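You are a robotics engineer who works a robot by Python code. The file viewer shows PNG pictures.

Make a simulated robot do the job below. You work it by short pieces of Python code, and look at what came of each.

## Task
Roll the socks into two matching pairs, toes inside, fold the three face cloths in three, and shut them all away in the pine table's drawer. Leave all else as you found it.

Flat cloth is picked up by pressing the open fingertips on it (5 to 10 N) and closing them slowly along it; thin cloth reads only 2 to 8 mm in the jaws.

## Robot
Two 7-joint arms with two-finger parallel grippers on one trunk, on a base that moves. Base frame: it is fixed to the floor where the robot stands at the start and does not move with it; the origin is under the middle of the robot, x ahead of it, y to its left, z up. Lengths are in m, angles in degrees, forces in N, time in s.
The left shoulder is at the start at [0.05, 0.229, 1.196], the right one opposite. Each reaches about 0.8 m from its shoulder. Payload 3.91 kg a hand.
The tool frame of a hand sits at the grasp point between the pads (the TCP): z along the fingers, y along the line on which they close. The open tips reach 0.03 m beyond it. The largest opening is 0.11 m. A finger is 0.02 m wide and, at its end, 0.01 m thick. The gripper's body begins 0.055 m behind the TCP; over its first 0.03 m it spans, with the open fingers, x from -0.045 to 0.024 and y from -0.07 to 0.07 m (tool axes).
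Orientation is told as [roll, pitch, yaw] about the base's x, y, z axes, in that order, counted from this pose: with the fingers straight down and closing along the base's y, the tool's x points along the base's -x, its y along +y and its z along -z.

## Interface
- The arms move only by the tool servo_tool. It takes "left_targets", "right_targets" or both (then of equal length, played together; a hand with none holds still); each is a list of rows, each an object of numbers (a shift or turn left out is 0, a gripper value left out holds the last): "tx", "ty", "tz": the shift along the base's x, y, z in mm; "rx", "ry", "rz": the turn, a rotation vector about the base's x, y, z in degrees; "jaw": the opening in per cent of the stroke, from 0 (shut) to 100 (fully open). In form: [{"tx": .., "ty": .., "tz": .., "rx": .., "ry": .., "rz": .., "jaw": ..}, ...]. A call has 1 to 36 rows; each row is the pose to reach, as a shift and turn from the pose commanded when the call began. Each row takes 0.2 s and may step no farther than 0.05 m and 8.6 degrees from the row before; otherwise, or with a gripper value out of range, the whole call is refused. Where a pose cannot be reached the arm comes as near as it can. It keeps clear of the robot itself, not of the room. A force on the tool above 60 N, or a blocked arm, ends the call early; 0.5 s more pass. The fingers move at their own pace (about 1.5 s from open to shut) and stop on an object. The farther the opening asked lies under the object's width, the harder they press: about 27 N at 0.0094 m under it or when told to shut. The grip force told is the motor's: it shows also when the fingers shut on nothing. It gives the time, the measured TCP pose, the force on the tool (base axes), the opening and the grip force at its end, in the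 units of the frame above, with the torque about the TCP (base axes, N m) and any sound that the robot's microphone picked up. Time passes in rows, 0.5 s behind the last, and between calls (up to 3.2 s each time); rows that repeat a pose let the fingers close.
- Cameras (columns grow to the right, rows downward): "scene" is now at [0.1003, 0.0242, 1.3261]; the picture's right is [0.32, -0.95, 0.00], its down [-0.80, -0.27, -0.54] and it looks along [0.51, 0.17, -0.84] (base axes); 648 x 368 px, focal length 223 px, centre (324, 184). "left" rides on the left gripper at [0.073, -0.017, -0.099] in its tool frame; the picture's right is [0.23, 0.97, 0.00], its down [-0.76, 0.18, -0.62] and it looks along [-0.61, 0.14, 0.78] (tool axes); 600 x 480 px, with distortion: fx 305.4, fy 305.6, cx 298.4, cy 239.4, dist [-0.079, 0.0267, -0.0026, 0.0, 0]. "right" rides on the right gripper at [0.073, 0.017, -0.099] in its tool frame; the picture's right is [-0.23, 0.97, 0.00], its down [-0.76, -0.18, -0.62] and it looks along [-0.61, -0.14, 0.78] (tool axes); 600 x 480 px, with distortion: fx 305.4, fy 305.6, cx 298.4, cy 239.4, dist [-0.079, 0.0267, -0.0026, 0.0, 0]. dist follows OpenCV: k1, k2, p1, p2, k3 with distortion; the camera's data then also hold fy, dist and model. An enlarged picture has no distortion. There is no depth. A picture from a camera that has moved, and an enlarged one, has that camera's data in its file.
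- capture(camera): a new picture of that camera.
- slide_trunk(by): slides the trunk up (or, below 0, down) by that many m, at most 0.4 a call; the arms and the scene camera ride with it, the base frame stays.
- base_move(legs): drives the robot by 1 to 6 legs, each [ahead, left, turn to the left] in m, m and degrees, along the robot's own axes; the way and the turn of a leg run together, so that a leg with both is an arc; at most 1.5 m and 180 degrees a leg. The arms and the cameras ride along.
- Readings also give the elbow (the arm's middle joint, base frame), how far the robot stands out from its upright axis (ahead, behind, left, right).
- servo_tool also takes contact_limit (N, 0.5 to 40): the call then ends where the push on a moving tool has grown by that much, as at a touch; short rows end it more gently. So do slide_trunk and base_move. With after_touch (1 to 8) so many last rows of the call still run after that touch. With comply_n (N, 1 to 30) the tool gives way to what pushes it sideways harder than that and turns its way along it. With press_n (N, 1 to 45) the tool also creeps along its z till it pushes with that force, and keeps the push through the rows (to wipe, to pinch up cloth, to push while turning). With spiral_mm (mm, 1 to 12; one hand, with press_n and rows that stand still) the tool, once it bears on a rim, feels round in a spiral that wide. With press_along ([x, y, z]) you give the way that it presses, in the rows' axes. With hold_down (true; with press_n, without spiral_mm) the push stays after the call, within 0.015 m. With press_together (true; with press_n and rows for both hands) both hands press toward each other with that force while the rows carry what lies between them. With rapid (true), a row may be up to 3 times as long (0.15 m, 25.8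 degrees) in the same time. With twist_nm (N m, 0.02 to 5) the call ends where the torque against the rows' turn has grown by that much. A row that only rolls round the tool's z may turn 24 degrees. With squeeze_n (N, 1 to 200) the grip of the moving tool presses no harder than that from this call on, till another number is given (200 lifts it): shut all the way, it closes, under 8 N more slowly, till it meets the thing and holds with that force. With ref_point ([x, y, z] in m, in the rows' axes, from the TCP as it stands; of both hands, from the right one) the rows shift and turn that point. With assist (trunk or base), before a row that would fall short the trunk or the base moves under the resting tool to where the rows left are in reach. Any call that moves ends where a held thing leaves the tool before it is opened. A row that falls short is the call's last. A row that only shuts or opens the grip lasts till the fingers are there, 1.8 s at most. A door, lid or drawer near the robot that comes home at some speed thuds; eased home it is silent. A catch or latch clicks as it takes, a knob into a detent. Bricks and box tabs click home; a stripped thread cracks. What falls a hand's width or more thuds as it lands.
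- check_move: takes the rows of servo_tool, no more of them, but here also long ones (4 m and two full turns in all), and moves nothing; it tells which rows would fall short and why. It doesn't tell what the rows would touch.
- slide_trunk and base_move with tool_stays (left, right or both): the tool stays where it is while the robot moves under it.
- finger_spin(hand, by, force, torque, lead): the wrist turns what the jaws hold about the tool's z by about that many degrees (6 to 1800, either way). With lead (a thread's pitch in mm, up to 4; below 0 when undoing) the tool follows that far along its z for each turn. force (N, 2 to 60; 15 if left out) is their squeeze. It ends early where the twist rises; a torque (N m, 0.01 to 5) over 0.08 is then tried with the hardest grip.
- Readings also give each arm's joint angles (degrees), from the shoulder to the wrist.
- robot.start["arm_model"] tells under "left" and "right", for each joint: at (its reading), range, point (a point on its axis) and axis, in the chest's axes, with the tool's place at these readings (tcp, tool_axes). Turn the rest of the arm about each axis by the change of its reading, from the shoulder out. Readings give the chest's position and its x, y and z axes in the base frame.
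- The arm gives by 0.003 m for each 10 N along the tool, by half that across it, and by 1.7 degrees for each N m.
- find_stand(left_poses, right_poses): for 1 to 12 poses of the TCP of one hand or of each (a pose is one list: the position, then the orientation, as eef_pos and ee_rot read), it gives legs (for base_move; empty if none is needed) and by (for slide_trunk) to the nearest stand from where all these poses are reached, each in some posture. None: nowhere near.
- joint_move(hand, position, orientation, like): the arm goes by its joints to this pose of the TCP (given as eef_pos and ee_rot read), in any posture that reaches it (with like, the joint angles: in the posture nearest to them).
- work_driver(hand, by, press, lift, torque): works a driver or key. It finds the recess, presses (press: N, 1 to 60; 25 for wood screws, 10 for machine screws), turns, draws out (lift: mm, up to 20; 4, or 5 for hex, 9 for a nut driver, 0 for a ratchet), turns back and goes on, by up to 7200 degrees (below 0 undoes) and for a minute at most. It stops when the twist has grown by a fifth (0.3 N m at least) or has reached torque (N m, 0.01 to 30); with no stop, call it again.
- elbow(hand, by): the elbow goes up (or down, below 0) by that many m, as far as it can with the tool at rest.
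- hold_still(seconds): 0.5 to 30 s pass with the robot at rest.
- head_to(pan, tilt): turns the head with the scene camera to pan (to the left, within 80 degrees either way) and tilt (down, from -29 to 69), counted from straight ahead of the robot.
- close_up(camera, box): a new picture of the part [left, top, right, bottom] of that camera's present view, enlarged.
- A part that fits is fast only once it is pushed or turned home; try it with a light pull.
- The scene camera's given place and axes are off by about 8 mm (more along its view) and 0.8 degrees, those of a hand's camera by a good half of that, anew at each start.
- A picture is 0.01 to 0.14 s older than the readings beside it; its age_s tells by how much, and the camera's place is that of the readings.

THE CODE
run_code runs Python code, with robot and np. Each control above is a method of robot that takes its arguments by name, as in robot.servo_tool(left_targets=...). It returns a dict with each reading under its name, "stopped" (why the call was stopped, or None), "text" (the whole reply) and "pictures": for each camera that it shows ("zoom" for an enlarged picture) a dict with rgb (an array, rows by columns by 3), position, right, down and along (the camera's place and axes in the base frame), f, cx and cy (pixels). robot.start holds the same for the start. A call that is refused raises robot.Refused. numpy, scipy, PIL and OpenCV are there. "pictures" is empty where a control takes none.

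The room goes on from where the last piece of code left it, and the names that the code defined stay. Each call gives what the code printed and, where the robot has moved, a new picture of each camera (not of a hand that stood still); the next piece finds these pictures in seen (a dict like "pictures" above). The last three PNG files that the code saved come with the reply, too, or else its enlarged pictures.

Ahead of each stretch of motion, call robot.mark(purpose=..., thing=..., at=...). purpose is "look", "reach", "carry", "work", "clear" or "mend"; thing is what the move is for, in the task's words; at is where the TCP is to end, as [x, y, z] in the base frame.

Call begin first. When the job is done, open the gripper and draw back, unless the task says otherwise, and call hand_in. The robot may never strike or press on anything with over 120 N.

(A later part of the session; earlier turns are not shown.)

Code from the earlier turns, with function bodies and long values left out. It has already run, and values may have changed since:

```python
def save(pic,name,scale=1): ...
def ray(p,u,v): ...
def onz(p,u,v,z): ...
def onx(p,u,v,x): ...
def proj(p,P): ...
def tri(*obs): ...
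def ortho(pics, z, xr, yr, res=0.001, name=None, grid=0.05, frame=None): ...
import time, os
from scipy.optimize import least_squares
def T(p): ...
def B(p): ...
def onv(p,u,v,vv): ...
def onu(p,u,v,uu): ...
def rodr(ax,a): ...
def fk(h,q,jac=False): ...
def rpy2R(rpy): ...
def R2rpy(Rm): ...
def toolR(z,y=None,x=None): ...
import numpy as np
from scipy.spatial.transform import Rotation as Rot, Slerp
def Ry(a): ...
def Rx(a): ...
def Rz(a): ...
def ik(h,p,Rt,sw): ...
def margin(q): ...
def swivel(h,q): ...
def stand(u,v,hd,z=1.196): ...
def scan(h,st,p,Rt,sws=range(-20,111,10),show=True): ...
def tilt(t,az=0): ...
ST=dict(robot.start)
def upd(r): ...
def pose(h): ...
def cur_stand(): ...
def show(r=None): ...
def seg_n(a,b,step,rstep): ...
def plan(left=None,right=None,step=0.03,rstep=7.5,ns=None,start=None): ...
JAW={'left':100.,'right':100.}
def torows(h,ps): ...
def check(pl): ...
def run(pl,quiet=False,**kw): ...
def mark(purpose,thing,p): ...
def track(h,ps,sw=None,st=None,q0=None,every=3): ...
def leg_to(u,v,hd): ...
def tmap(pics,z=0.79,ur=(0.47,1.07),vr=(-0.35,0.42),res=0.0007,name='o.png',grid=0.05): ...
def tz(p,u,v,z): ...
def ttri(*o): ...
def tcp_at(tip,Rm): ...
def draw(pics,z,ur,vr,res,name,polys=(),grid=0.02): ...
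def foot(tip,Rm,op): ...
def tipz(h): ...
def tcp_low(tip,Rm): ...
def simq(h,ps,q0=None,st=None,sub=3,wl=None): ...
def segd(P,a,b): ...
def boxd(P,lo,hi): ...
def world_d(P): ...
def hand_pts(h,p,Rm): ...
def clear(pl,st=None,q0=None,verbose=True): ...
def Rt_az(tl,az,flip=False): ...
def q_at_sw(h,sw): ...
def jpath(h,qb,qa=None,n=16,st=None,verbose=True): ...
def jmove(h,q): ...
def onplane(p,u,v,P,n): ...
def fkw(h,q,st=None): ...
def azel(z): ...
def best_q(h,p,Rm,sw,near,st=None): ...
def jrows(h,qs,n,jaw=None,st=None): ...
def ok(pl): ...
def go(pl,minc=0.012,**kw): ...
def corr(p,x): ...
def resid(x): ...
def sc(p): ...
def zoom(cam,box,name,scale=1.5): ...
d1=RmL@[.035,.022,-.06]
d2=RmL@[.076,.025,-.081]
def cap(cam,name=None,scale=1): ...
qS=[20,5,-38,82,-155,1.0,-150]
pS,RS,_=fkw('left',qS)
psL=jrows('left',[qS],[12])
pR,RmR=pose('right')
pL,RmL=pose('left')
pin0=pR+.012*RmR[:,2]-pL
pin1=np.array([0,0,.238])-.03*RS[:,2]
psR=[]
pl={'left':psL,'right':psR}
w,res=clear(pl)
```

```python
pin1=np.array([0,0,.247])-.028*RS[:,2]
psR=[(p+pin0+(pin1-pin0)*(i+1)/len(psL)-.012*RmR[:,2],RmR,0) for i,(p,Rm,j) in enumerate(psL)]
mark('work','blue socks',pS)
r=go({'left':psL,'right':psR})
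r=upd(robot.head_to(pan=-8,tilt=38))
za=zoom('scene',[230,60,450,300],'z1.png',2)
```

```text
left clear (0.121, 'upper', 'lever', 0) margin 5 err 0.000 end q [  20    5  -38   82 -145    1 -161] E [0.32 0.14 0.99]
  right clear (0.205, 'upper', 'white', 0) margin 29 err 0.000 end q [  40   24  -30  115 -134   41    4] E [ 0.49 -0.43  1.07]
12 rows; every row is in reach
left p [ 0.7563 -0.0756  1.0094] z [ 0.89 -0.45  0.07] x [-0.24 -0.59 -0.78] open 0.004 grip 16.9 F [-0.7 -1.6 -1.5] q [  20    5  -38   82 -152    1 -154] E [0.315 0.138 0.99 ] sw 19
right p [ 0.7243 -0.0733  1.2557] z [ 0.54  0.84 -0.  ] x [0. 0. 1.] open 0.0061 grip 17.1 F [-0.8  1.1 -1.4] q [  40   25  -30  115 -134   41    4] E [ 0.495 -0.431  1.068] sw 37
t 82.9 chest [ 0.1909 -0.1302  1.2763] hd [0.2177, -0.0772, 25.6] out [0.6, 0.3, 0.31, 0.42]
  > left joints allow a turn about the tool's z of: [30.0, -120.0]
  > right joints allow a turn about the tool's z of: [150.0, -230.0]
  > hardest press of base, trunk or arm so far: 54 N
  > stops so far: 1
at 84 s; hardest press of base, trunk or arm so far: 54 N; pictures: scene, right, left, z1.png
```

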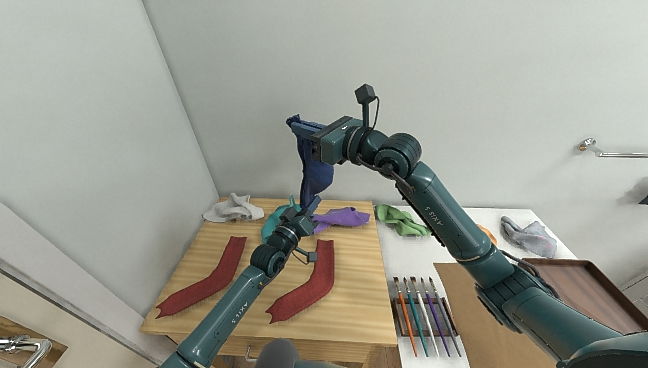

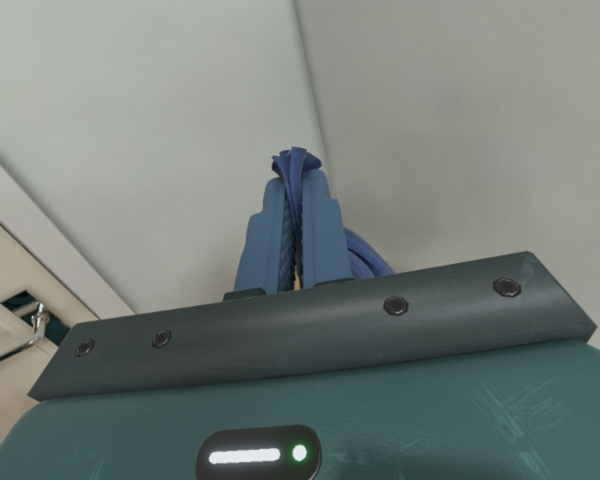

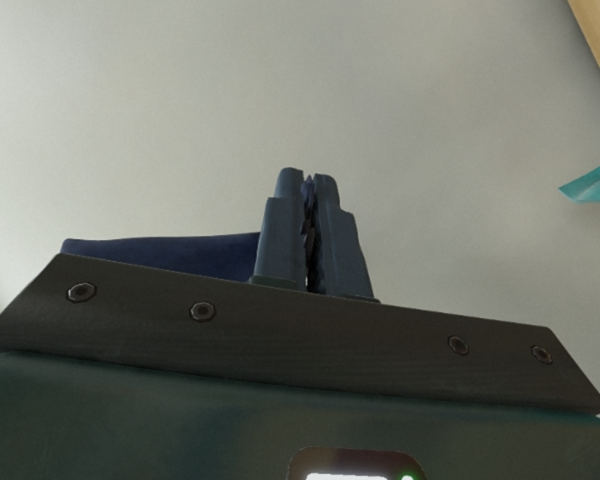

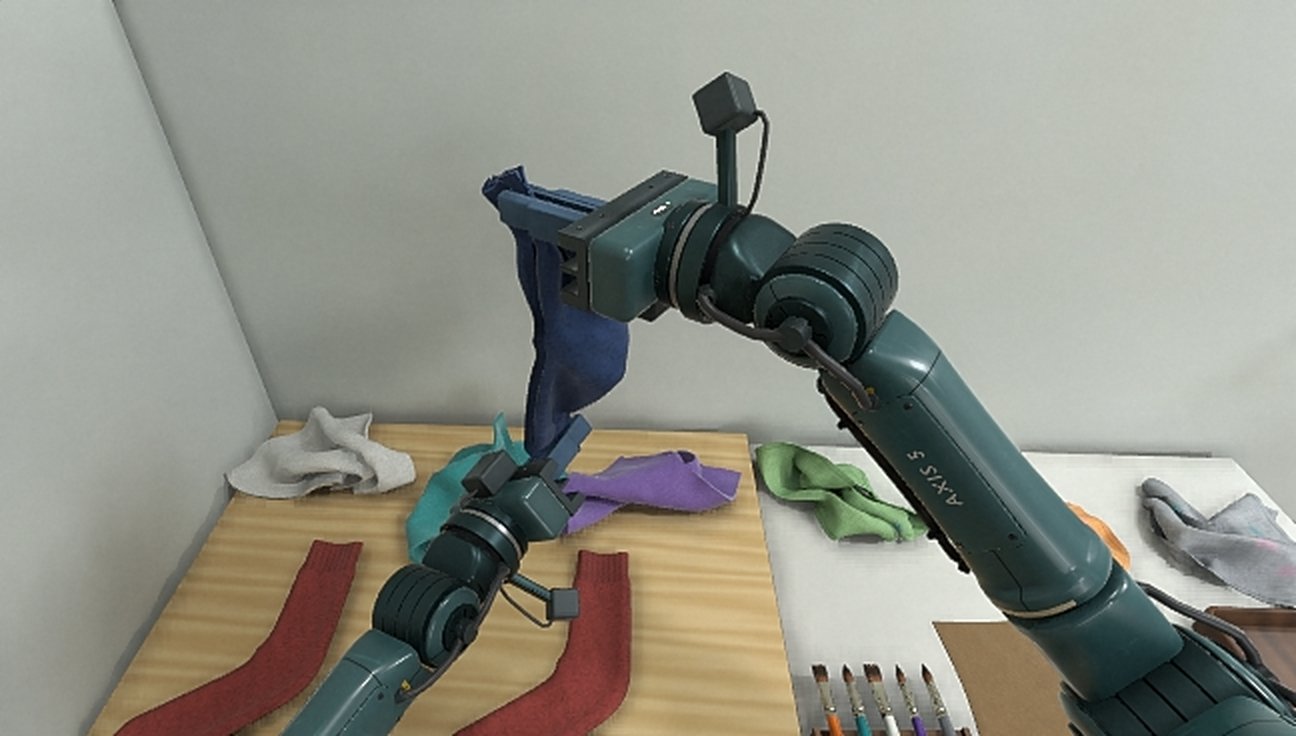

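```python
pL,RmL=pose('left')
def spin_ps(h,deg,n,dp=None,jaw=None):
    p,Rm=pose(h); return [(p+(0 if dp is None else np.array(dp)*f),Rm@Rz(np.radians(deg*f)),JAW[h] if jaw is None else jaw) for f in np.linspace(0,1,n+1)[1:]]
for deg in (-300,-600):
    ps=spin_ps('left',deg,30); check({'left':ps})
w,res=clear({'left':ps})
for o in res['left'][::2]: print(np.round(o[0]).astype(int),round(o[4],1))
za=zoom('scene',[265,110,375,240],'z1.png',2)
```

```text
30 rows; left hand would fall short: row 19, 20, 21, 22, 23, 24, 25, 26, 27, 28, 29, 30 (row 19: joint 5, 7 at its end (1 is at the shoulder); short by 0.002 m and 137.0 degrees; another posture of the arm reaches the last pose; with assist the robot looks for a place from which the rows are in reach)
30 rows; left hand would fall short: row 10, 11, 12, 13, 14, 15, 16, 28, 29, 30 (row 10: joint 5, 7 at its end (1 is at the shoulder); short by 0.002 m and 128.0 degrees; another posture of the arm reaches the last pose; with assist the robot looks for a place from which the rows are in reach)
  left clear (-0.139, 'fore', 'wall', 28) margin -937 err 1.091 end q [  401  -223 -1084    44  1087   463    65] E [0.03 0.29 1.46]
[  19    5  -37   82 -142    2 -144] 0.3
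[  19    4  -36   82 -122    2 -125] 0.3
[  17    0  -31   82 -104    6 -108] 0.3
[  12   -8  -20   82 -103   16  -80] 0.3
[  10  -16  -11   82 -107   24  -46] 0.3
[   9  -21   -5   82 -109   29  -10] 0.3
[   9  -21   -5   82 -109   29   30] 0.3
[   9  -21   -5   82 -109   29   70] 0.3
[   9  -21   -5   82 -109   29  110] 0.3
[   9  -21   -5   82 -109   29  150] 0.3
[ 12 -21  -1  71 -93  31 170] 1.6
[ -3 -21  -1  67 -93  31 170] 33.6
[-16 -21  -1  57 -93  31 170] 63.9
[-63 -21 -55  44 -13  64 170] 12.8
[  401  -223 -1084    44  1092   482    44] 26.5
at 88 s; hardest press of base, trunk or arm so far: 54 N; pictures: scene, right, z1.png
```

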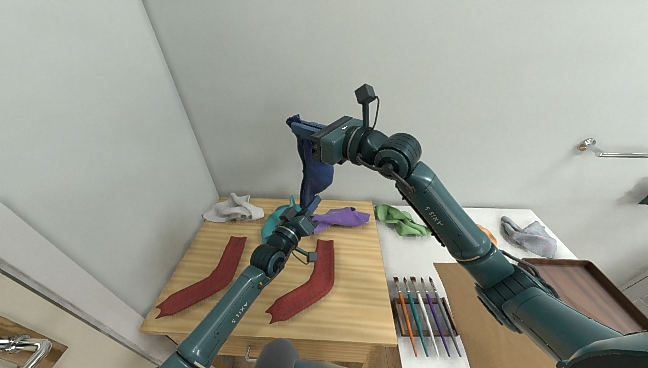

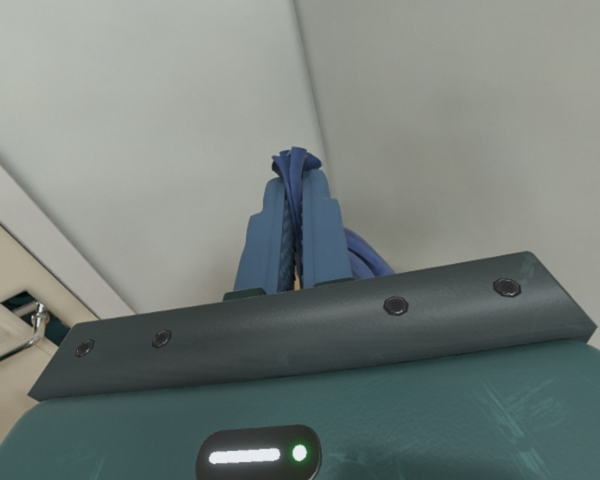

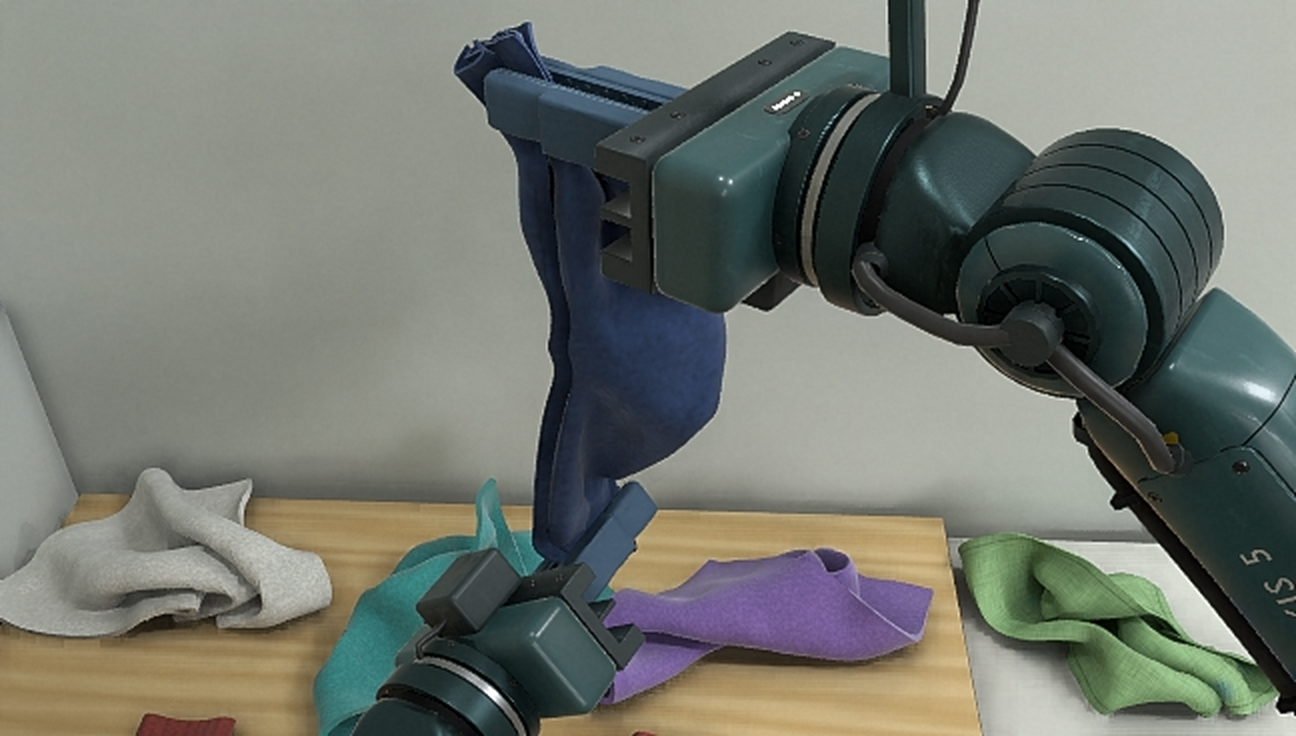

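```python
def corners(hx=.013,hy=.019,t=.006):
    c=[(-.011,0)]
    for k in range(3):
        o=k*t; c+=[(-hx-o,-hy-o),(hx+o,-hy-o),(hx+o,hy+o),(-hx-o,hy+o)]
    return np.array(c)
CO=corners()
def wraplen(P,ang):
    "P: holder in tool xy; ang: unwrapped polar angle of P, counted from -x toward -y (rad)"
    k=0; L=0; prev=0.
    for i in range(1,len(CO)):
        e=CO[i]-CO[i-1]; ea=np.arctan2(-e[1],-e[0]); ea+=2*np.pi*np.ceil((prev-ea-1e-9)/(2*np.pi)); prev=ea
        d=P-CO[i-1]; da=np.arctan2(-d[1],-d[0]); da+=2*np.pi*np.round((ang-da)/(2*np.pi))
        if da>ea: L+=np.linalg.norm(e); k=i
        else: break
    return L+np.linalg.norm(P-CO[k])
from scipy.optimize import brentq
WS={}
def wind_state(init=False):
    pL,RmL=pose('left'); pR,RmR=pose('right'); loc=RmL.T@(pR+.012*RmR[:,2]-pL); a=np.arctan2(-loc[1],-loc[0])
    if not init: a+=2*np.pi*np.round((WS['plan_ang']-a)/(2*np.pi))
    WS['ang']=a; WS['L']=wraplen(loc[:2],a); WS['ax']=loc[2]
    up=RmL.T@np.array([0,0,1.]); au=np.arctan2(-up[1],-up[0]); WS['psi']=(a-au+np.pi)%(2*np.pi)-np.pi
    print('wrap %.0f deg, L %.4f, axial %.3f, psi %.0f, radius %.3f'%(np.degrees(a),WS['L'],loc[2],np.degrees(WS['psi']),np.linalg.norm(loc[:2])))
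def wind_plan(q5,q7,q6=6,dL=0,ax=None,psi=None,Rr=None,q14=None):
    q=np.array(ST['left_joint angles'],float); qb=q.copy(); qb[4:]=[q5,q6,q7]
    if q14 is not None: qb[:4]=q14
    n=int(np.ceil((abs(q5-q[4])+abs(q7-q[6]))/8.2)); psL=jrows('left',[qb],[n]); pR,RmR=pose('right'); a=WS['ang']; psR=[]
    rv=np.zeros(3) if Rr is None else Rot.from_matrix(Rr@RmR.T).as_rotvec()
    for i,(p,Rm,j) in enumerate(psL):
        f=(i+1)/n; ps=WS['psi']+(0 if psi is None else (np.radians(psi)-WS['psi'])*f); z=WS['ax']+(0 if ax is None else (ax-WS['ax'])*f)
        up=Rm.T@np.array([0,0,1.]); an=np.arctan2(-up[1],-up[0])+ps; an+=2*np.pi*np.round((a-an)/(2*np.pi)); a=an
        e=-np.array([np.cos(a),np.sin(a)]); rr=brentq(lambda r:wraplen(e*r,a)-WS['L']-dL*f,.034,.4)
        Rk=Rot.from_rotvec(rv*f).as_matrix()@RmR
        psR.append((p+Rm@np.r_[e*rr,z]-.012*Rk[:,2],Rk,0))
    WS['plan_ang']=a; print('to wrap %.0f, radius %.3f'%(np.degrees(a),rr))
    return {'left':psL,'right':psR}
wind_state(True)
for a in range(0,700,60):
    e=-np.array([np.cos(np.radians(a)),np.sin(np.radians(a))]); print(a,round(wraplen(e*.1,np.radians(a))-.1,3),end='; ')
ps=jrows('left',[[20,5,-38,82,-110,6,-112],[20,5,-38,82,158,6,160]],[10,66]); w,res=clear({'left':ps})
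for o in res['left'][::6]: print(np.round(o[0]).astype(int),round(o[4],1))
```

```text
wrap 39 deg, L 0.2389, axial -0.012, psi 0, radius 0.247
0 -0.011; 60 -0.005; 120 0.012; 180 0.034; 240 0.057; 300 0.076; 360 0.098; 420 0.121; 480 0.146; 540 0.176; 600 0.207; 660 0.234;   left clear (0.087, 'fore', 'table', 74) margin -11 err 0.131 end q [  5 -34  -3  68  94 -21 170] E [ 0.27 -0.06  1.02]
[  20    5  -38   82 -148    2 -150] 0.1
[  20    5  -38   82 -121    5 -126] 0.1
[  18    2  -33   82  -98   10 -104] 0.1
[ 15  -3 -27  82 -91  16 -68] 0.1
[ 14  -4 -25  82 -84  17 -27] 0.1
[ 15  -3 -27  82 -73  14  12] 0.1
[ 16   0 -30  82 -54   9  46] 0.1
[ 17   1 -32  82 -32   6  74] 0.1
[ 17   1 -32  82  -9   4 100] 0.1
[ 17   1 -32  82  15   2 126] 0.1
[ 17   0 -31  82  39   0 149] 0.1
[ 14  -4 -25  82  61  -7 170] 0.1
[ 13 -19  -6  70  90 -20 170] 1.1
at 88 s; hardest press of base, trunk or arm so far: 54 N; pictures: none, as the robot has not moved
```

```python
for j6 in (10,14):
    ps=jrows('left',[[20,5,-38,82,-95,j6,-130],[20,5,-38,82,140,j6,130]],[10,61]); w,res=clear({'left':ps})
    for o in res['left'][::8]: print(np.round(o[0]).astype(int),round(o[4],1))
```

```text
left clear (0.024, 'upper', 'lever', 45) margin 2 err 0.102 end q [ 11 -20  -6  79  66 -19 170] E [0.29 0.01 0.99]
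[  20    5  -38   82 -148    2 -150] 0.1
[  24    9  -45   82 -108    3 -118] 0.1
[ 39  19 -70  82 -97 -17 -45] 0.1
[ 43  20 -76  82 -96 -26  22] 0.1
[ 43  20 -76  82 -93 -31  85] 0.1
[ 42  20 -74  82 -89 -34 144] 0.1
[ 11 -13 -15  82 -73  15 143] 0.1
[ 15  -4 -26  82 -25   2 170] 0.1
[ 14  -5 -23  82  37  -5 170] 0.1
  left clear (0.031, 'upper', 'lever', 44) margin 2 err 0.086 end q [ 11 -19  -5  76  66 -16 170] E [0.29 0.01 0.99]
[  20    5  -38   82 -148    3 -150] 0.1
[  26   11  -49   82 -103    4 -121] 0.1
[ 45  20 -79  82 -98 -21 -38] 0.1
[ 48  21 -84  82 -97 -31  28] 0.1
[ 48  21 -83  82 -94 -38  89] 0.1
[ 46  20 -80  82 -88 -41 147] 0.1
[ 10 -18  -9  82 -71  19 135] 0.1
[ 13  -7 -21  82 -30   3 170] 0.1
[ 12  -9 -19  82  31  -5 170] 0.1
at 88 s; hardest press of base, trunk or arm so far: 54 N; pictures: none, as the robot has not moved
```

```python
def j5_step(q5,dL=0,ax=None):
    q=np.array(ST['left_joint angles'],float); qb=q.copy(); qb[4]=q5; qb[5]=0.3
    pl=wind_plan(q5,q[6],0.3,dL=dL,ax=ax)
    r=go(plan(right=[pl['right'][-1]],step=.02),quiet=True)
    if r is None: return
    r=jmove('left',qb); wind_state()
mark('work','blue socks',pose('left')[0])
j5_step(-2,ax=-.016)
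za=zoom('scene',[255,130,375,250],'z1.png',2)
```

```text
to wrap 189, radius 0.203
  right clear (0.188, 'upper', 'white', 2) margin 28 err 0.000 end q [  34   25  -31  115 -136   36    2] E [ 0.47 -0.44  1.05]
3 rows; every row is in reach
Traceback (most recent call last):
  File "code53", line 8, in <module>
    j5_step(-2,ax=-.016)
    ~~~~~~~^^^^^^^^^^^^^
  File "code53", line 6, in j5_step
    r=jmove('left',qb); wind_state()
  File "code31", line 15, in jmove
    r=upd(robot.joint_move(hand=h,position=[float(x) for x in B(p)],orientation=[float(x) for x in R2rpy(RT@Rm)],like=[float(x) for x in q])); show(r); return r
          ~~~~~~~~~~~~~~~~^^^^^^^^^^^^^^^^^^^^^^^^^^^^^^^^^^^^^^^^^^^^^^^^^^^^^^^^^^^^^^^^^^^^^^^^^^^^^^^^^^^^^^^^^^^^^^^^^^^^^^^^^^^^^^^^^^
Refused: it found no way there; nothing moved
at 89 s; hardest press of base, trunk or arm so far: 54 N; pictures: scene, right
```

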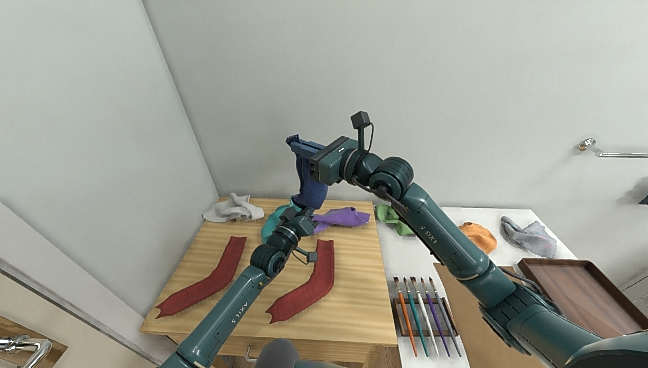

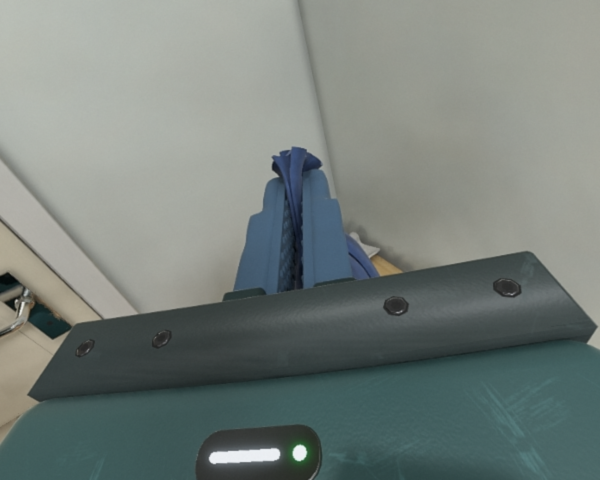

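```python
def axR(az,el,roll):
    "tool z at az/el; roll 0 = camera down, + = winding sense"
    z=np.array([np.cos(np.radians(el))*np.cos(np.radians(az)),np.cos(np.radians(el))*np.sin(np.radians(az)),np.sin(np.radians(el))])
    return toolR(z,x=[0,0,-1])@Rz(-np.radians(roll))
def axparams(Rm,near=0):
    az,el=np.degrees(np.arctan2(Rm[1,2],Rm[0,2])),np.degrees(np.arcsin(Rm[2,2])); M=axR(az,el,0).T@Rm; ro=-np.degrees(np.arctan2(M[1,0],M[0,0])); return az,el,ro+360*np.round((near-ro)/360)
def cone_path(keys,start=None,near=0,rstep=8.2):
    "keys: (az,el,roll[,wrist shift]); turns about the wrist centre"
    p,Rm=start or pose('left'); W=p-.19*Rm[:,2]; prev=np.r_[axparams(Rm,near),0,0,0]; out=[]
    for k in keys:
        k=np.r_[k,0,0,0][:6] if len(k)==3 else np.array(k,float); d=k-prev
        n=int(np.ceil(np.linalg.norm([d[0],d[1],abs(d[2])+abs(d[0])*.45])/rstep))
        for f in np.linspace(0,1,n+1)[1:]:
            x=prev+d*f; Rk=axR(*x[:3]); out.append((W+x[3:]+.19*Rk[:,2],Rk,JAW['left']))
        prev=k
    return out
show(); print(axparams(pose('left')[1]))
def score(keys,q0=None,pr=False):
    ps=cone_path(keys); o=simq('left',ps,q0,sub=1); Q=np.array([x[0] for x in o]); sw=np.array([swivel('left',q) for q in Q[::2]])
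    mg=np.array([margin(q) for q in Q[3:]])
    c=np.sum(np.maximum(0,10-mg)**2)*.1+np.sum(np.maximum(0,8-sw)**2+np.maximum(0,sw-30)**2)*.2+np.sum(np.maximum(0,14-np.abs(Q[6:,5]))**2)*.1+sum(x[4] for x in o)
    if pr:
        for q in Q[::5].tolist()+[Q[-1]]: print(np.round(q).astype(int),round(swivel('left',np.array(q))))
    return c
for keys in ([(-40,-6,100),(-50,8,220),(-45,25,340),(-27,28,460)],[(-45,-5,100),(-55,12,220),(-45,28,340),(-20,28,500)]):
    t0=time.time(); print(score(keys,pr=True),time.time()-t0)
```

```text
left p [ 0.7562 -0.0758  1.0096] z [ 0.89 -0.45  0.07] x [-0.24 -0.58 -0.78] open 0.004 grip 16.6 F [-0.7 -1.6 -1.8] q [  20    5  -38   82 -152    1 -154] E [0.315 0.138 0.99 ] sw 19
right p [ 0.7189 -0.0694  1.2151] z [ 0.54  0.84 -0.  ] x [0. 0. 1.] open 0.0061 grip 16.9 F [-0.7  1.5 -0.9] q [  34   25  -31  115 -136   36    2] E [ 0.473 -0.435  1.049] sw 37
t 89.0 chest [ 0.1911 -0.1304  1.2763] hd [0.2177, -0.0772, 25.6] out [0.6, 0.3, 0.31, 0.42]
(np.float64(-26.66305126820135), np.float64(3.7798837242184495), np.float64(38.9460452463757))
[  20    6  -39   82 -148    2 -150] 21
[  23    9  -45   82 -127    7 -132] 28
[  23    8  -43   82 -107   13 -119] 26
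[  20    5  -38   82  -90   18 -102] 19
[ 19   4 -36  82 -78  23 -77] 17
[ 19   4 -36  82 -66  25 -50] 17
[ 19   4 -36  82 -53  24 -25] 17
[ 19   4 -37  82 -38  25  -1] 18
[ 20   5 -38  82 -23  26  23] 20
[ 21   6 -40  82  -8  24  45] 22
[ 21   7 -41  82   7  23  67] 23
[ 22   7 -42  82  22  24  88] 24
[ 22   7 -42  82  25  24  93] 24
64.74350715314736 0.06856274604797363
[  21    6  -40   82 -148    2 -150] 22
[  28   13  -52   82 -123    3 -129] 37
[ 44  20 -77  82 -99  -9 -99] 63
[  53   21  -91   82 -102  -21  -49] 77
[  59   21  -99   82 -104  -31   -4] 85
[  62   20 -104   82 -105  -39   36] 90
[  62   20 -105   82 -101  -45   71] 90
[  62   20 -105   82  -99  -50  106] 90
[  62   20 -104   82  -98  -56  141] 90
[  74   19 -121   83  -79  -68  169] 109
[  39   86 -110  103  -40  -78  166] 149
[-334   36  299  136  -87  -28  166] 49
[-334   -1  299  129  -43  -48  166] 23
[-334   -8  299  137  -39  -57  166] 19
108230.17018581033 0.07451510429382324
at 89 s; hardest press of base, trunk or arm so far: 54 N; pictures: none, as the robot has not moved
```

```python
KEYS=[(-29,-14,50),(-39,-16,110),(-50,-2,200),(-50,16,300),(-40,28,400),(-27,28,510)]
print(score(KEYS,pr=True))
q=np.array(ST['left_joint angles'],float); rng=np.random.default_rng(0)
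for i in range(6):
    k=[tuple(np.array(x)+[*rng.normal(0,1.5,2),0]) for x in KEYS]; print(round(score(k),1),end=' ')
def wind_rows(psL,dL=0,ax=None,psi=None,rmax=1,hold=None):
    pR,RmR=pose('right'); a=WS['ang']; psR=[]; n=len(psL)
    rv=np.zeros(3) if hold is None else Rot.from_matrix(hold@RmR.T).as_rotvec()
    for i,(p,Rm,j) in enumerate(psL):
        f=(i+1)/n; ps=WS['psi']+(0 if psi is None else (np.radians(psi)-WS['psi'])*f); z=WS['ax']+(0 if ax is None else (ax-WS['ax'])*f)
        up=Rm.T@np.array([0,0,1.]); an=np.arctan2(-up[1],-up[0])+ps; an+=2*np.pi*np.round((a-an)/(2*np.pi)); a=an
        e=-np.array([np.cos(a),np.sin(a)]); rr=min(rmax,brentq(lambda r:wraplen(e*r,a)-WS['L']-dL*f,.034,.4))
        Rk=Rot.from_rotvec(rv*f).as_matrix()@RmR
        psR.append((p+Rm@np.r_[e*rr,z]-.012*Rk[:,2],Rk,0))
    WS['plan_ang']=a; print('to wrap %.0f, radius %.3f'%(np.degrees(a),rr))
    return {'left':psL,'right':psR}
print(WS)
psL=cone_path(KEYS[:1],near=40); pl=wind_rows(psL,ax=-.016,rmax=.207); clear(pl); check(pl);
```

```text
[  19    4  -37   82 -151    7 -152] 18
[  16   -1  -29   82 -142   25 -141] 8
[  13   -8  -21   82 -133   35 -123] -3
[  10  -15  -12   82 -124   43 -103] -15
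[   9  -21   -5   82 -119   51  -77] -24
[   9  -21   -5   82 -110   52  -44] -24
[   9  -21   -5   82 -102   52  -11] -24
[  9 -21  -5  82 -93  53  22] -24
[  9 -21  -5  82 -86  50  55] -24
[  9 -21  -5  82 -79  48  87] -24
[ 10 -21  -6  82 -73  45 119] -24
[ 10 -19  -8  82 -68  40 151] -21
[ 13  -8 -21  82 -40  27 170] -3
[ 16  -1 -29  82 -11  23 170] 8
4828.69987313925
4854.3 4519.0 4867.8 4800.8 5022.3 5070.0 {'ang': np.float64(0.6801740006241219), 'L': np.float64(0.23885659301742865), 'ax': np.float64(-0.01198944213543119), 'psi': np.float64(0.0004372804441796774), 'plan_ang': np.float64(3.2959206518402246)}
to wrap 50, radius 0.207
  left clear (0.096, 'body', 'table', 2) margin 13 err 0.001 end q [  17    1  -33   82 -151   21 -149] E [0.31 0.12 0.99]
  right clear (0.198, 'upper', 'white', 0) margin 34 err 0.001 end q [  37   35  -39  102 -111   19  -18] E [ 0.48 -0.48  1.08]
3 rows; every row is in reach
at 93 s; hardest press of base, trunk or arm so far: 54 N; pictures: scene, right
```

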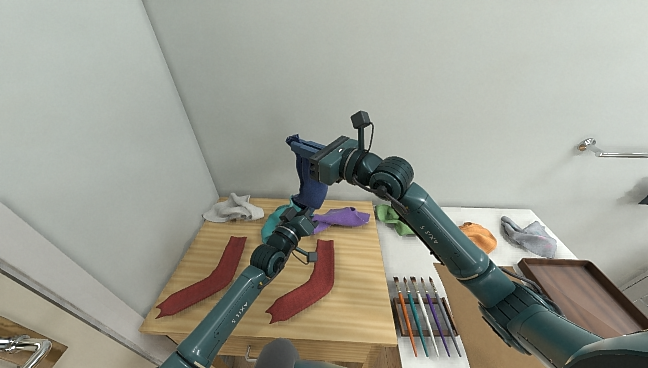

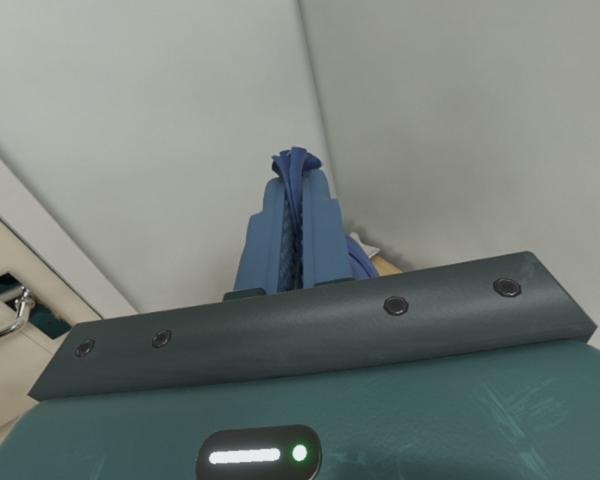

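```python
def cone_path(keys,start=None,near=0,rstep=7.6):
    p,Rm=start or pose('left'); W=p-.19*Rm[:,2]; prev=np.r_[axparams(Rm,near),0,0,0]; out=[]
    for k in keys:
        k=np.r_[k,0,0,0][:6] if len(k)==3 else np.array(k,float); d=k-prev
        n=max(3,int(np.ceil(abs(d[2])/rstep)))
        for f in np.linspace(0,1,n+1)[1:]:
            x=prev+d*f; Rk=axR(*x[:3]); out.append((W+x[3:]+.19*Rk[:,2],Rk,JAW['left']))
        prev=k
    return out
def opt_cone(rolls,x0,near,swt=17,j6t=22,q0=None,start=None):
    def res(x):
        keys=[(x[2*i],x[2*i+1],r) for i,r in enumerate(rolls)]; ps=cone_path(keys,start,near); o=simq('left',ps,q0,sub=1); Q=np.array([a[0] for a in o])
        sw=np.array([swivel('left',q) for q in Q[::2]]); d=np.diff(np.r_[axparams(ps[0][1])[:2],x].reshape(-1,2),axis=0)
        return np.r_[(sw-swt)*.5,(Q[3::2,5]-j6t)*.25,np.maximum(0,Q[:,6]-158),np.diff(d,axis=0).ravel()*.2]
    s=least_squares(res,x0,diff_step=None,x_scale=5,max_nfev=25,method='trf',jac='2-point')
    return [(s.x[2*i],s.x[2*i+1],r) for i,r in enumerate(rolls)],s.cost
rolls=[60,110,160,220,280,340,400,460,520]
x0=np.array([-33,-4,-41,-5,-46,1,-50,8,-48,17,-45,25,-36,27,-27,28,-18,27.])
t0=time.time(); KEYS,cst=opt_cone(rolls,x0,40); print(time.time()-t0,cst,np.round(KEYS))
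print(score(KEYS,pr=True))
for i in range(6):
    k=[tuple(np.array(x)+[*rng.normal(0,1.,2),0]) for x in KEYS]; print(round(score(k),1),end=' ')
```

```text
20.117350578308105 21.356180559834932 [[-31. -10.  60.]
 [-41.  -2. 110.]
 [-48.   2. 160.]
 [-48.   4. 220.]
 [-47.  11. 280.]
 [-42.  19. 340.]
 [-35.  25. 400.]
 [-25.  27. 460.]
 [-15.  27. 520.]]
[  20    5  -38   82 -149    6 -151] 19
[  19    4  -37   82 -128   16 -138] 18
[  20    5  -38   82  -97   17 -130] 19
[  18    3  -35   82  -88   24 -106] 15
[ 18   3 -35  82 -83  24 -74] 16
[ 19   4 -36  82 -76  23 -41] 17
[ 19   4 -36  82 -64  22 -15] 17
[ 19   4 -36  82 -51  22   9] 17
[ 19   4 -36  82 -35  22  32] 17
[ 19   4 -36  82 -20  21  54] 17
[ 19   4 -36  82  -5  22  75] 17
[ 19   4 -36  82  11  22  95] 17
[ 19   4 -36  82  26  22 116] 17
[ 19   4 -36  82  37  24 133] 17
67.96381521098108
106.1 67.9 68.7 67.9 68.1 68.1
at 93 s; hardest press of base, trunk or arm so far: 54 N; pictures: none, as the robot has not moved
```

```python
psL=cone_path(KEYS[:3],near=40); pl=wind_rows(psL,ax=-.016,rmax=.213,hold=Rt_az(90,52,True))
mark('work','blue socks',psL[-1][0])
r=go(pl); wind_state()
za=zoom('scene',[265,130,395,260],'z1.png',2)
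```

```text
to wrap 160, radius 0.213
  left clear (0.1, 'body', 'table', 2) margin 16 err 0.001 end q [  18    3  -35   82  -86   25 -100] E [0.31 0.13 0.99]
  right clear (0.174, 'upper', 'white', 16) margin 17 err 0.000 end q [  24   30  -23  127 -141   40    7] E [ 0.43 -0.47  1.04]
17 rows; every row is in reach
left p [ 0.7129 -0.1327  1.0041] z [ 0.66 -0.75  0.02] x [-0.27 -0.21  0.94] open 0.0039 grip 16.3 F [-0.9 -1.3 -2. ] q [ 18   3 -34  83 -88  25 -98] E [0.311 0.126 0.986] sw 15
right p [ 0.6903 -0.1252  1.2158] z [ 0.62  0.78 -0.  ] x [0. 0. 1.] open 0.0061 grip 17.2 F [-1.1  1.6 -0.9] q [  24   30  -23  127 -141   40    8] E [ 0.433 -0.47   1.035] sw 36
t 96.5 chest [ 0.1909 -0.1303  1.276 ] hd [0.2177, -0.0772, 25.6] out [0.54, 0.3, 0.3, 0.44]
  > left joints allow a turn about the tool's z of: [70.0, -360.0]
  > right joints allow a turn about the tool's z of: [110.0, -220.0]
  > hardest press of base, trunk or arm so far: 54 N
  > stops so far: 1
wrap 160 deg, L 0.2381, axial -0.018, psi 0, radius 0.212
at 97 s; hardest press of base, trunk or arm so far: 54 N; pictures: scene, right, left, z1.png
```

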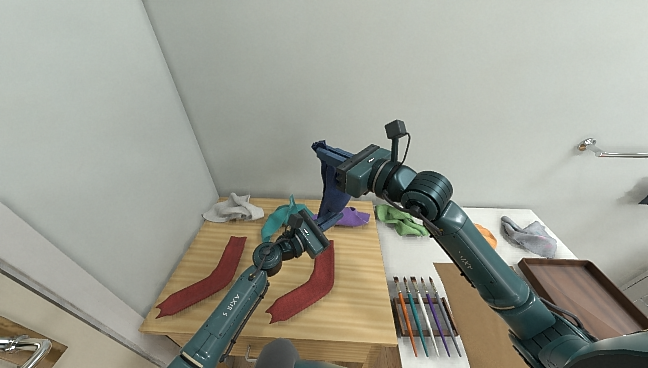

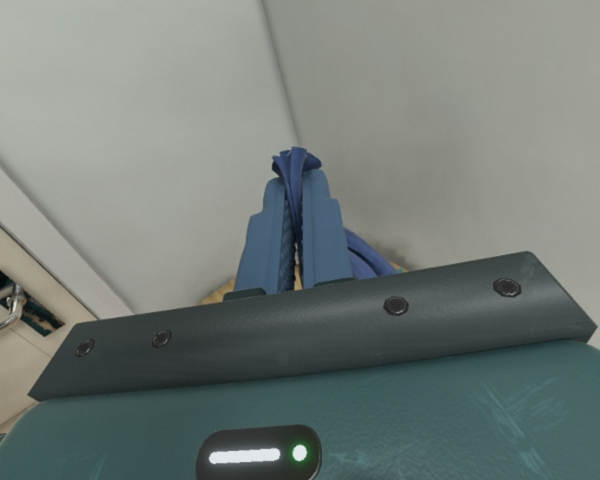

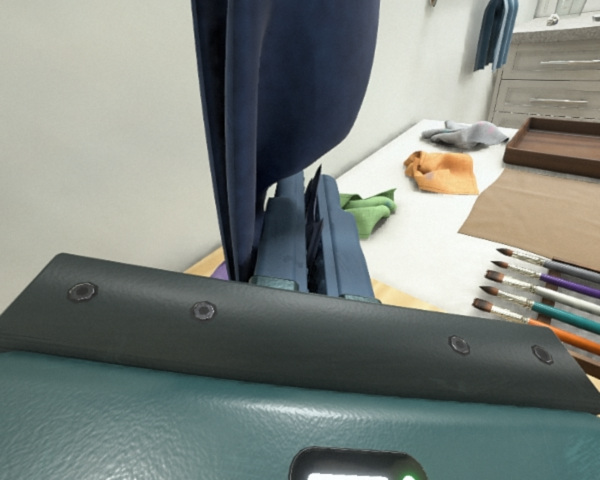

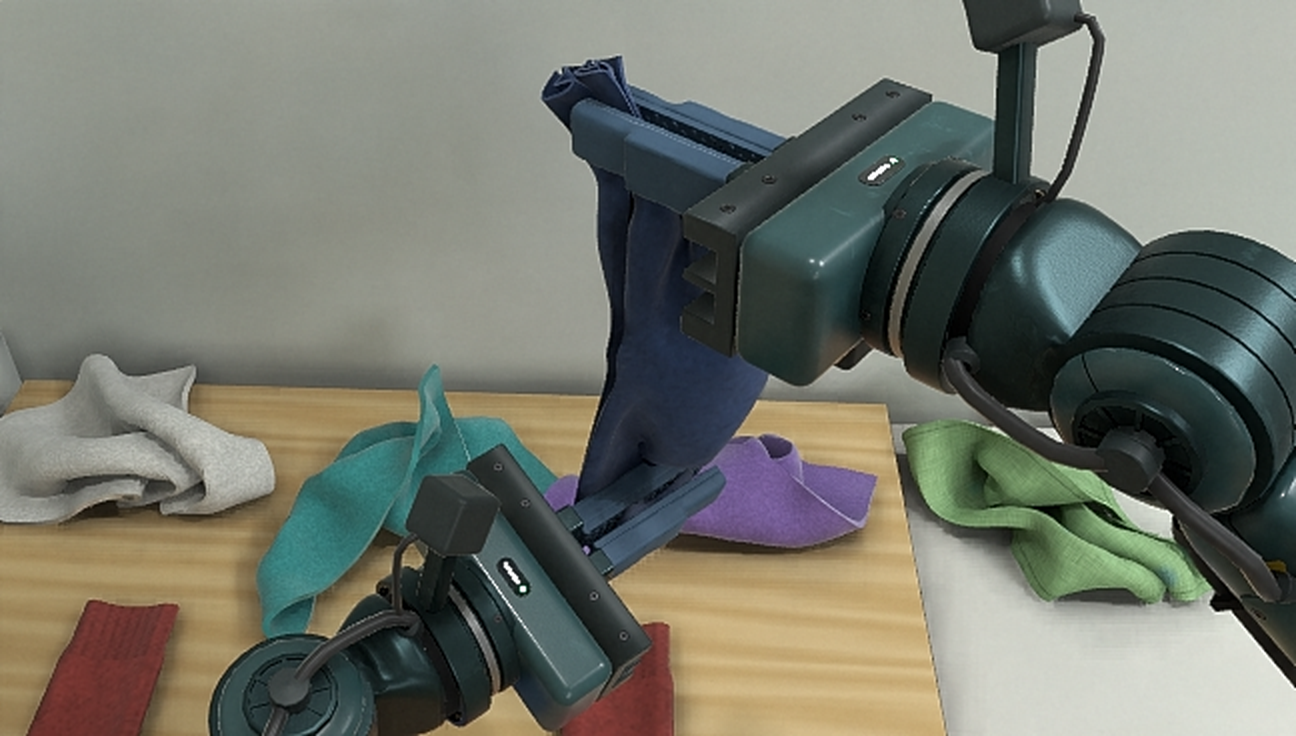

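```python
psL=cone_path(KEYS[3:5],near=160); pl=wind_rows(psL,dL=.005,ax=-.012,hold=Rt_az(90,52,True))
r=go(pl); wind_state()
za=zoom('scene',[265,130,395,260],'z1.png',2)
```

```text
to wrap 280, radius 0.176
  left clear (0.126, 'body', 'table', 8) margin 25 err 0.001 end q [ 18   3 -34  83 -64  23  -1] E [0.31 0.13 0.99]
  right clear (0.159, 'upper', 'white', 15) margin 16 err 0.000 end q [  23   25  -26  128 -147   42    8] E [ 0.43 -0.45  1.02]
16 rows; every row is in reach
left p [ 0.7158 -0.1258  1.0369] z [ 0.67 -0.71  0.19] x [ 0.74  0.65 -0.17] open 0.0039 grip 16.1 F [-0.8 -1.3 -1.1] q [ 18   2 -33  83 -66  24   1] E [0.31  0.123 0.986] sw 14
right p [ 0.6757 -0.1013  1.2066] z [0.61 0.79 0.  ] x [-0.01 -0.    1.  ] open 0.0061 grip 17.1 F [-1.2  1.3 -1.7] q [  23   25  -26  128 -147   41    8] E [ 0.426 -0.447  1.02 ] sw 32
t 100.3 chest [ 0.1909 -0.1304  1.276 ] hd [0.2177, -0.0772, 25.6] out [0.54, 0.3, 0.3, 0.42]
  > left joints allow a turn about the tool's z of: [80.0, -270.0]
  > right joints allow a turn about the tool's z of: [80.0, -210.0]
  > hardest press of base, trunk or arm so far: 54 N
  > stops so far: 1
wrap 280 deg, L 0.2432, axial -0.013, psi 0, radius 0.176
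at 100 s; hardest press of base, trunk or arm so far: 54 N; pictures: scene, right, left, z1.png
```

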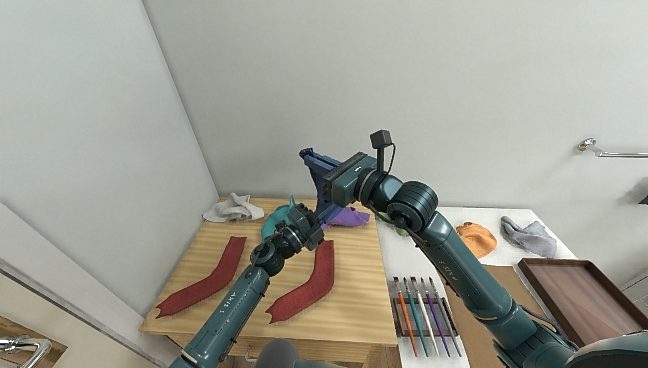

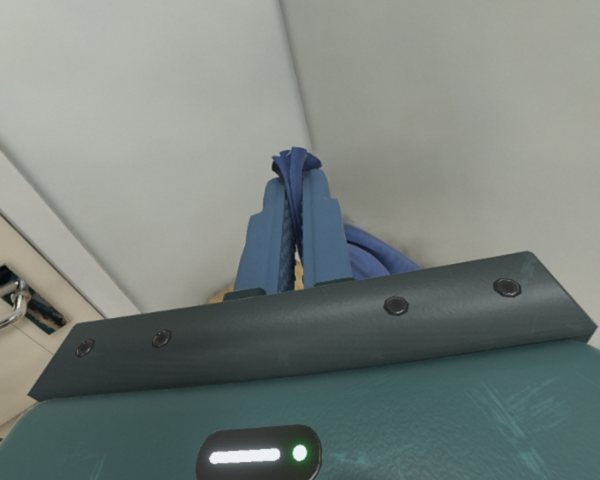

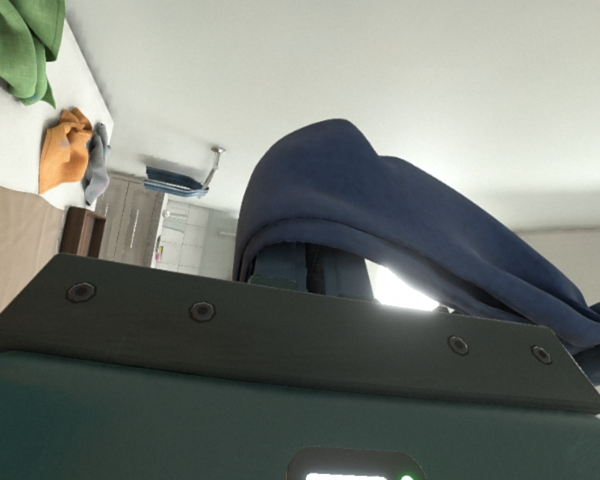

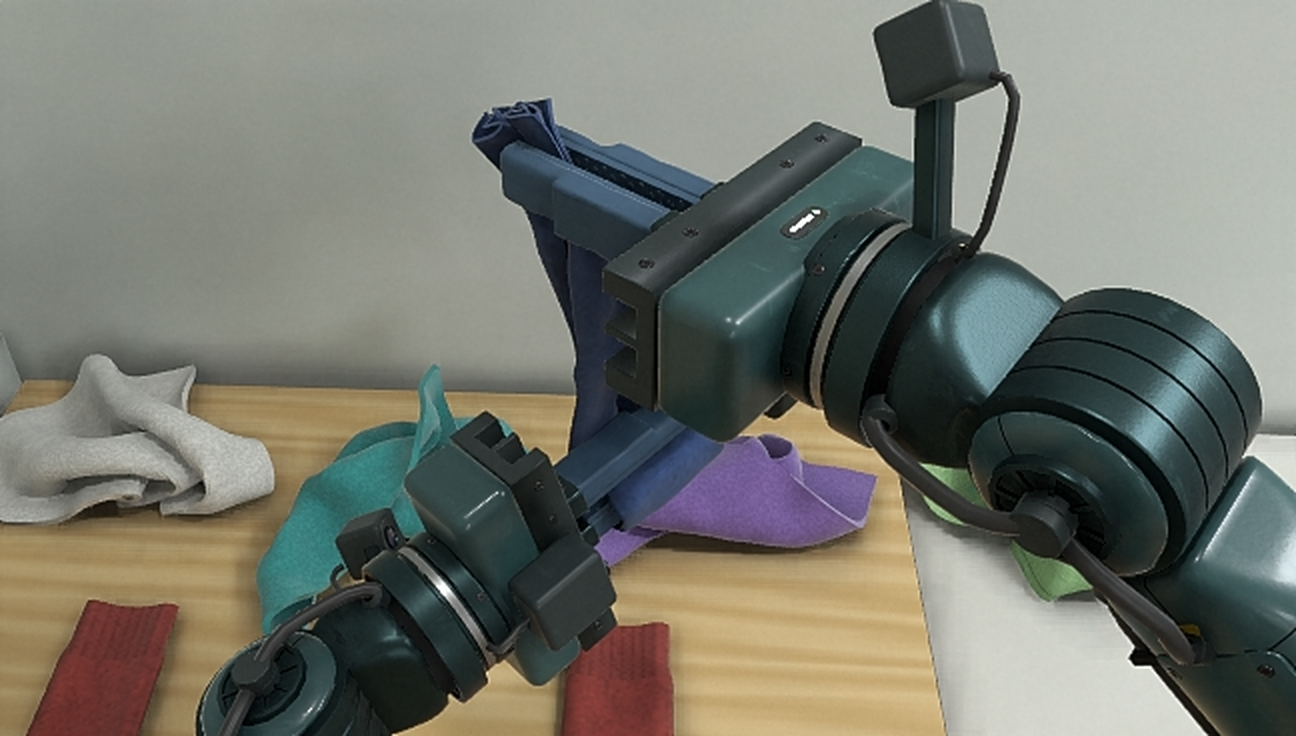

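```python
def holdR(az,el,yaw=15,pitch=0):
    A=axR(az,el,0); a=A[:,2]; up=-A[:,0]; b=np.cross(up,a)
    z=np.cos(np.radians(yaw))*b-np.sin(np.radians(yaw))*a; z=np.cos(np.radians(pitch))*z+np.sin(np.radians(pitch))*up
    return toolR(z,x=up)
def hand_gap(pl):
    def pts(h,p,Rm):
        s=-1 if h=='left' else 1
        loc=[(x,y,z) for x in(-.045,-.01,.024) for y in np.linspace(-.07,.07,9) for z in(-.048,-.07,-.10)]+[(x,.017*s+y,z) for x in(.06,.10) for y in(-.02,.02) for z in(-.085,-.125)]+[(-.065,y,z) for y in(-.02,.02) for z in(-.085,-.12)]
        return p+np.array(loc)@Rm.T
    from scipy.spatial.distance import cdist
    d=[cdist(pts('left',*a[:2]),pts('right',*b[:2])).min() for a,b in zip(pl['left'],pl['right'])]; print('hand gap',round(min(d),3),int(np.argmin(d))); return min(d)
psL=cone_path(KEYS[5:7],near=280); pl=wind_rows(psL,dL=.002,ax=-.018,psi=25,hold=holdR(-35,18,10))
hand_gap(pl); r=go(pl); wind_state()
za=zoom('scene',[265,130,395,260],'z1.png',2)
```

```text
to wrap 425, radius 0.123
hand gap 0.055 11
  left clear (0.128, 'cam', 'table', 7) margin 25 err 0.001 end q [ 18   2 -33  83 -19  22  74] E [0.31 0.12 0.99]
  right clear (0.16, 'upper', 'white', 0) margin 13 err 0.000 end q [  28   44  -37  128 -129   26  -12] E [ 0.44 -0.53  1.08]
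16 rows; every row is in reach
left p [ 0.7283 -0.0889  1.0806] z [ 0.74 -0.52  0.42] x [-0.1  -0.71 -0.69] open 0.0039 grip 16.0 F [-2.  -1.9 -0.8] q [ 18   2 -33  83 -19  22  74] E [0.308 0.122 0.986] sw 14
right p [ 0.643  -0.1054  1.1741] z [ 0.43  0.9  -0.05] x [-0.25  0.17  0.95] open 0.0061 grip 17.5 F [ 0.2  2.4 -2.1] q [  28   44  -38  128 -129   25  -12] E [ 0.437 -0.53   1.08 ] sw 55
t 104.4 chest [ 0.191  -0.1306  1.2763] hd [0.2177, -0.0772, 25.6] out [0.57, 0.3, 0.3, 0.51]
  > left joints allow a turn about the tool's z of: [60.0, -150.0]
  > right joints allow a turn about the tool's z of: [190.0, -200.0]
  > hardest press of base, trunk or arm so far: 54 N
  > stops so far: 1
wrap 425 deg, L 0.2438, axial -0.017, psi 24, radius 0.122
at 104 s; hardest press of base, trunk or arm so far: 54 N; pictures: scene, right, left, z1.png
```

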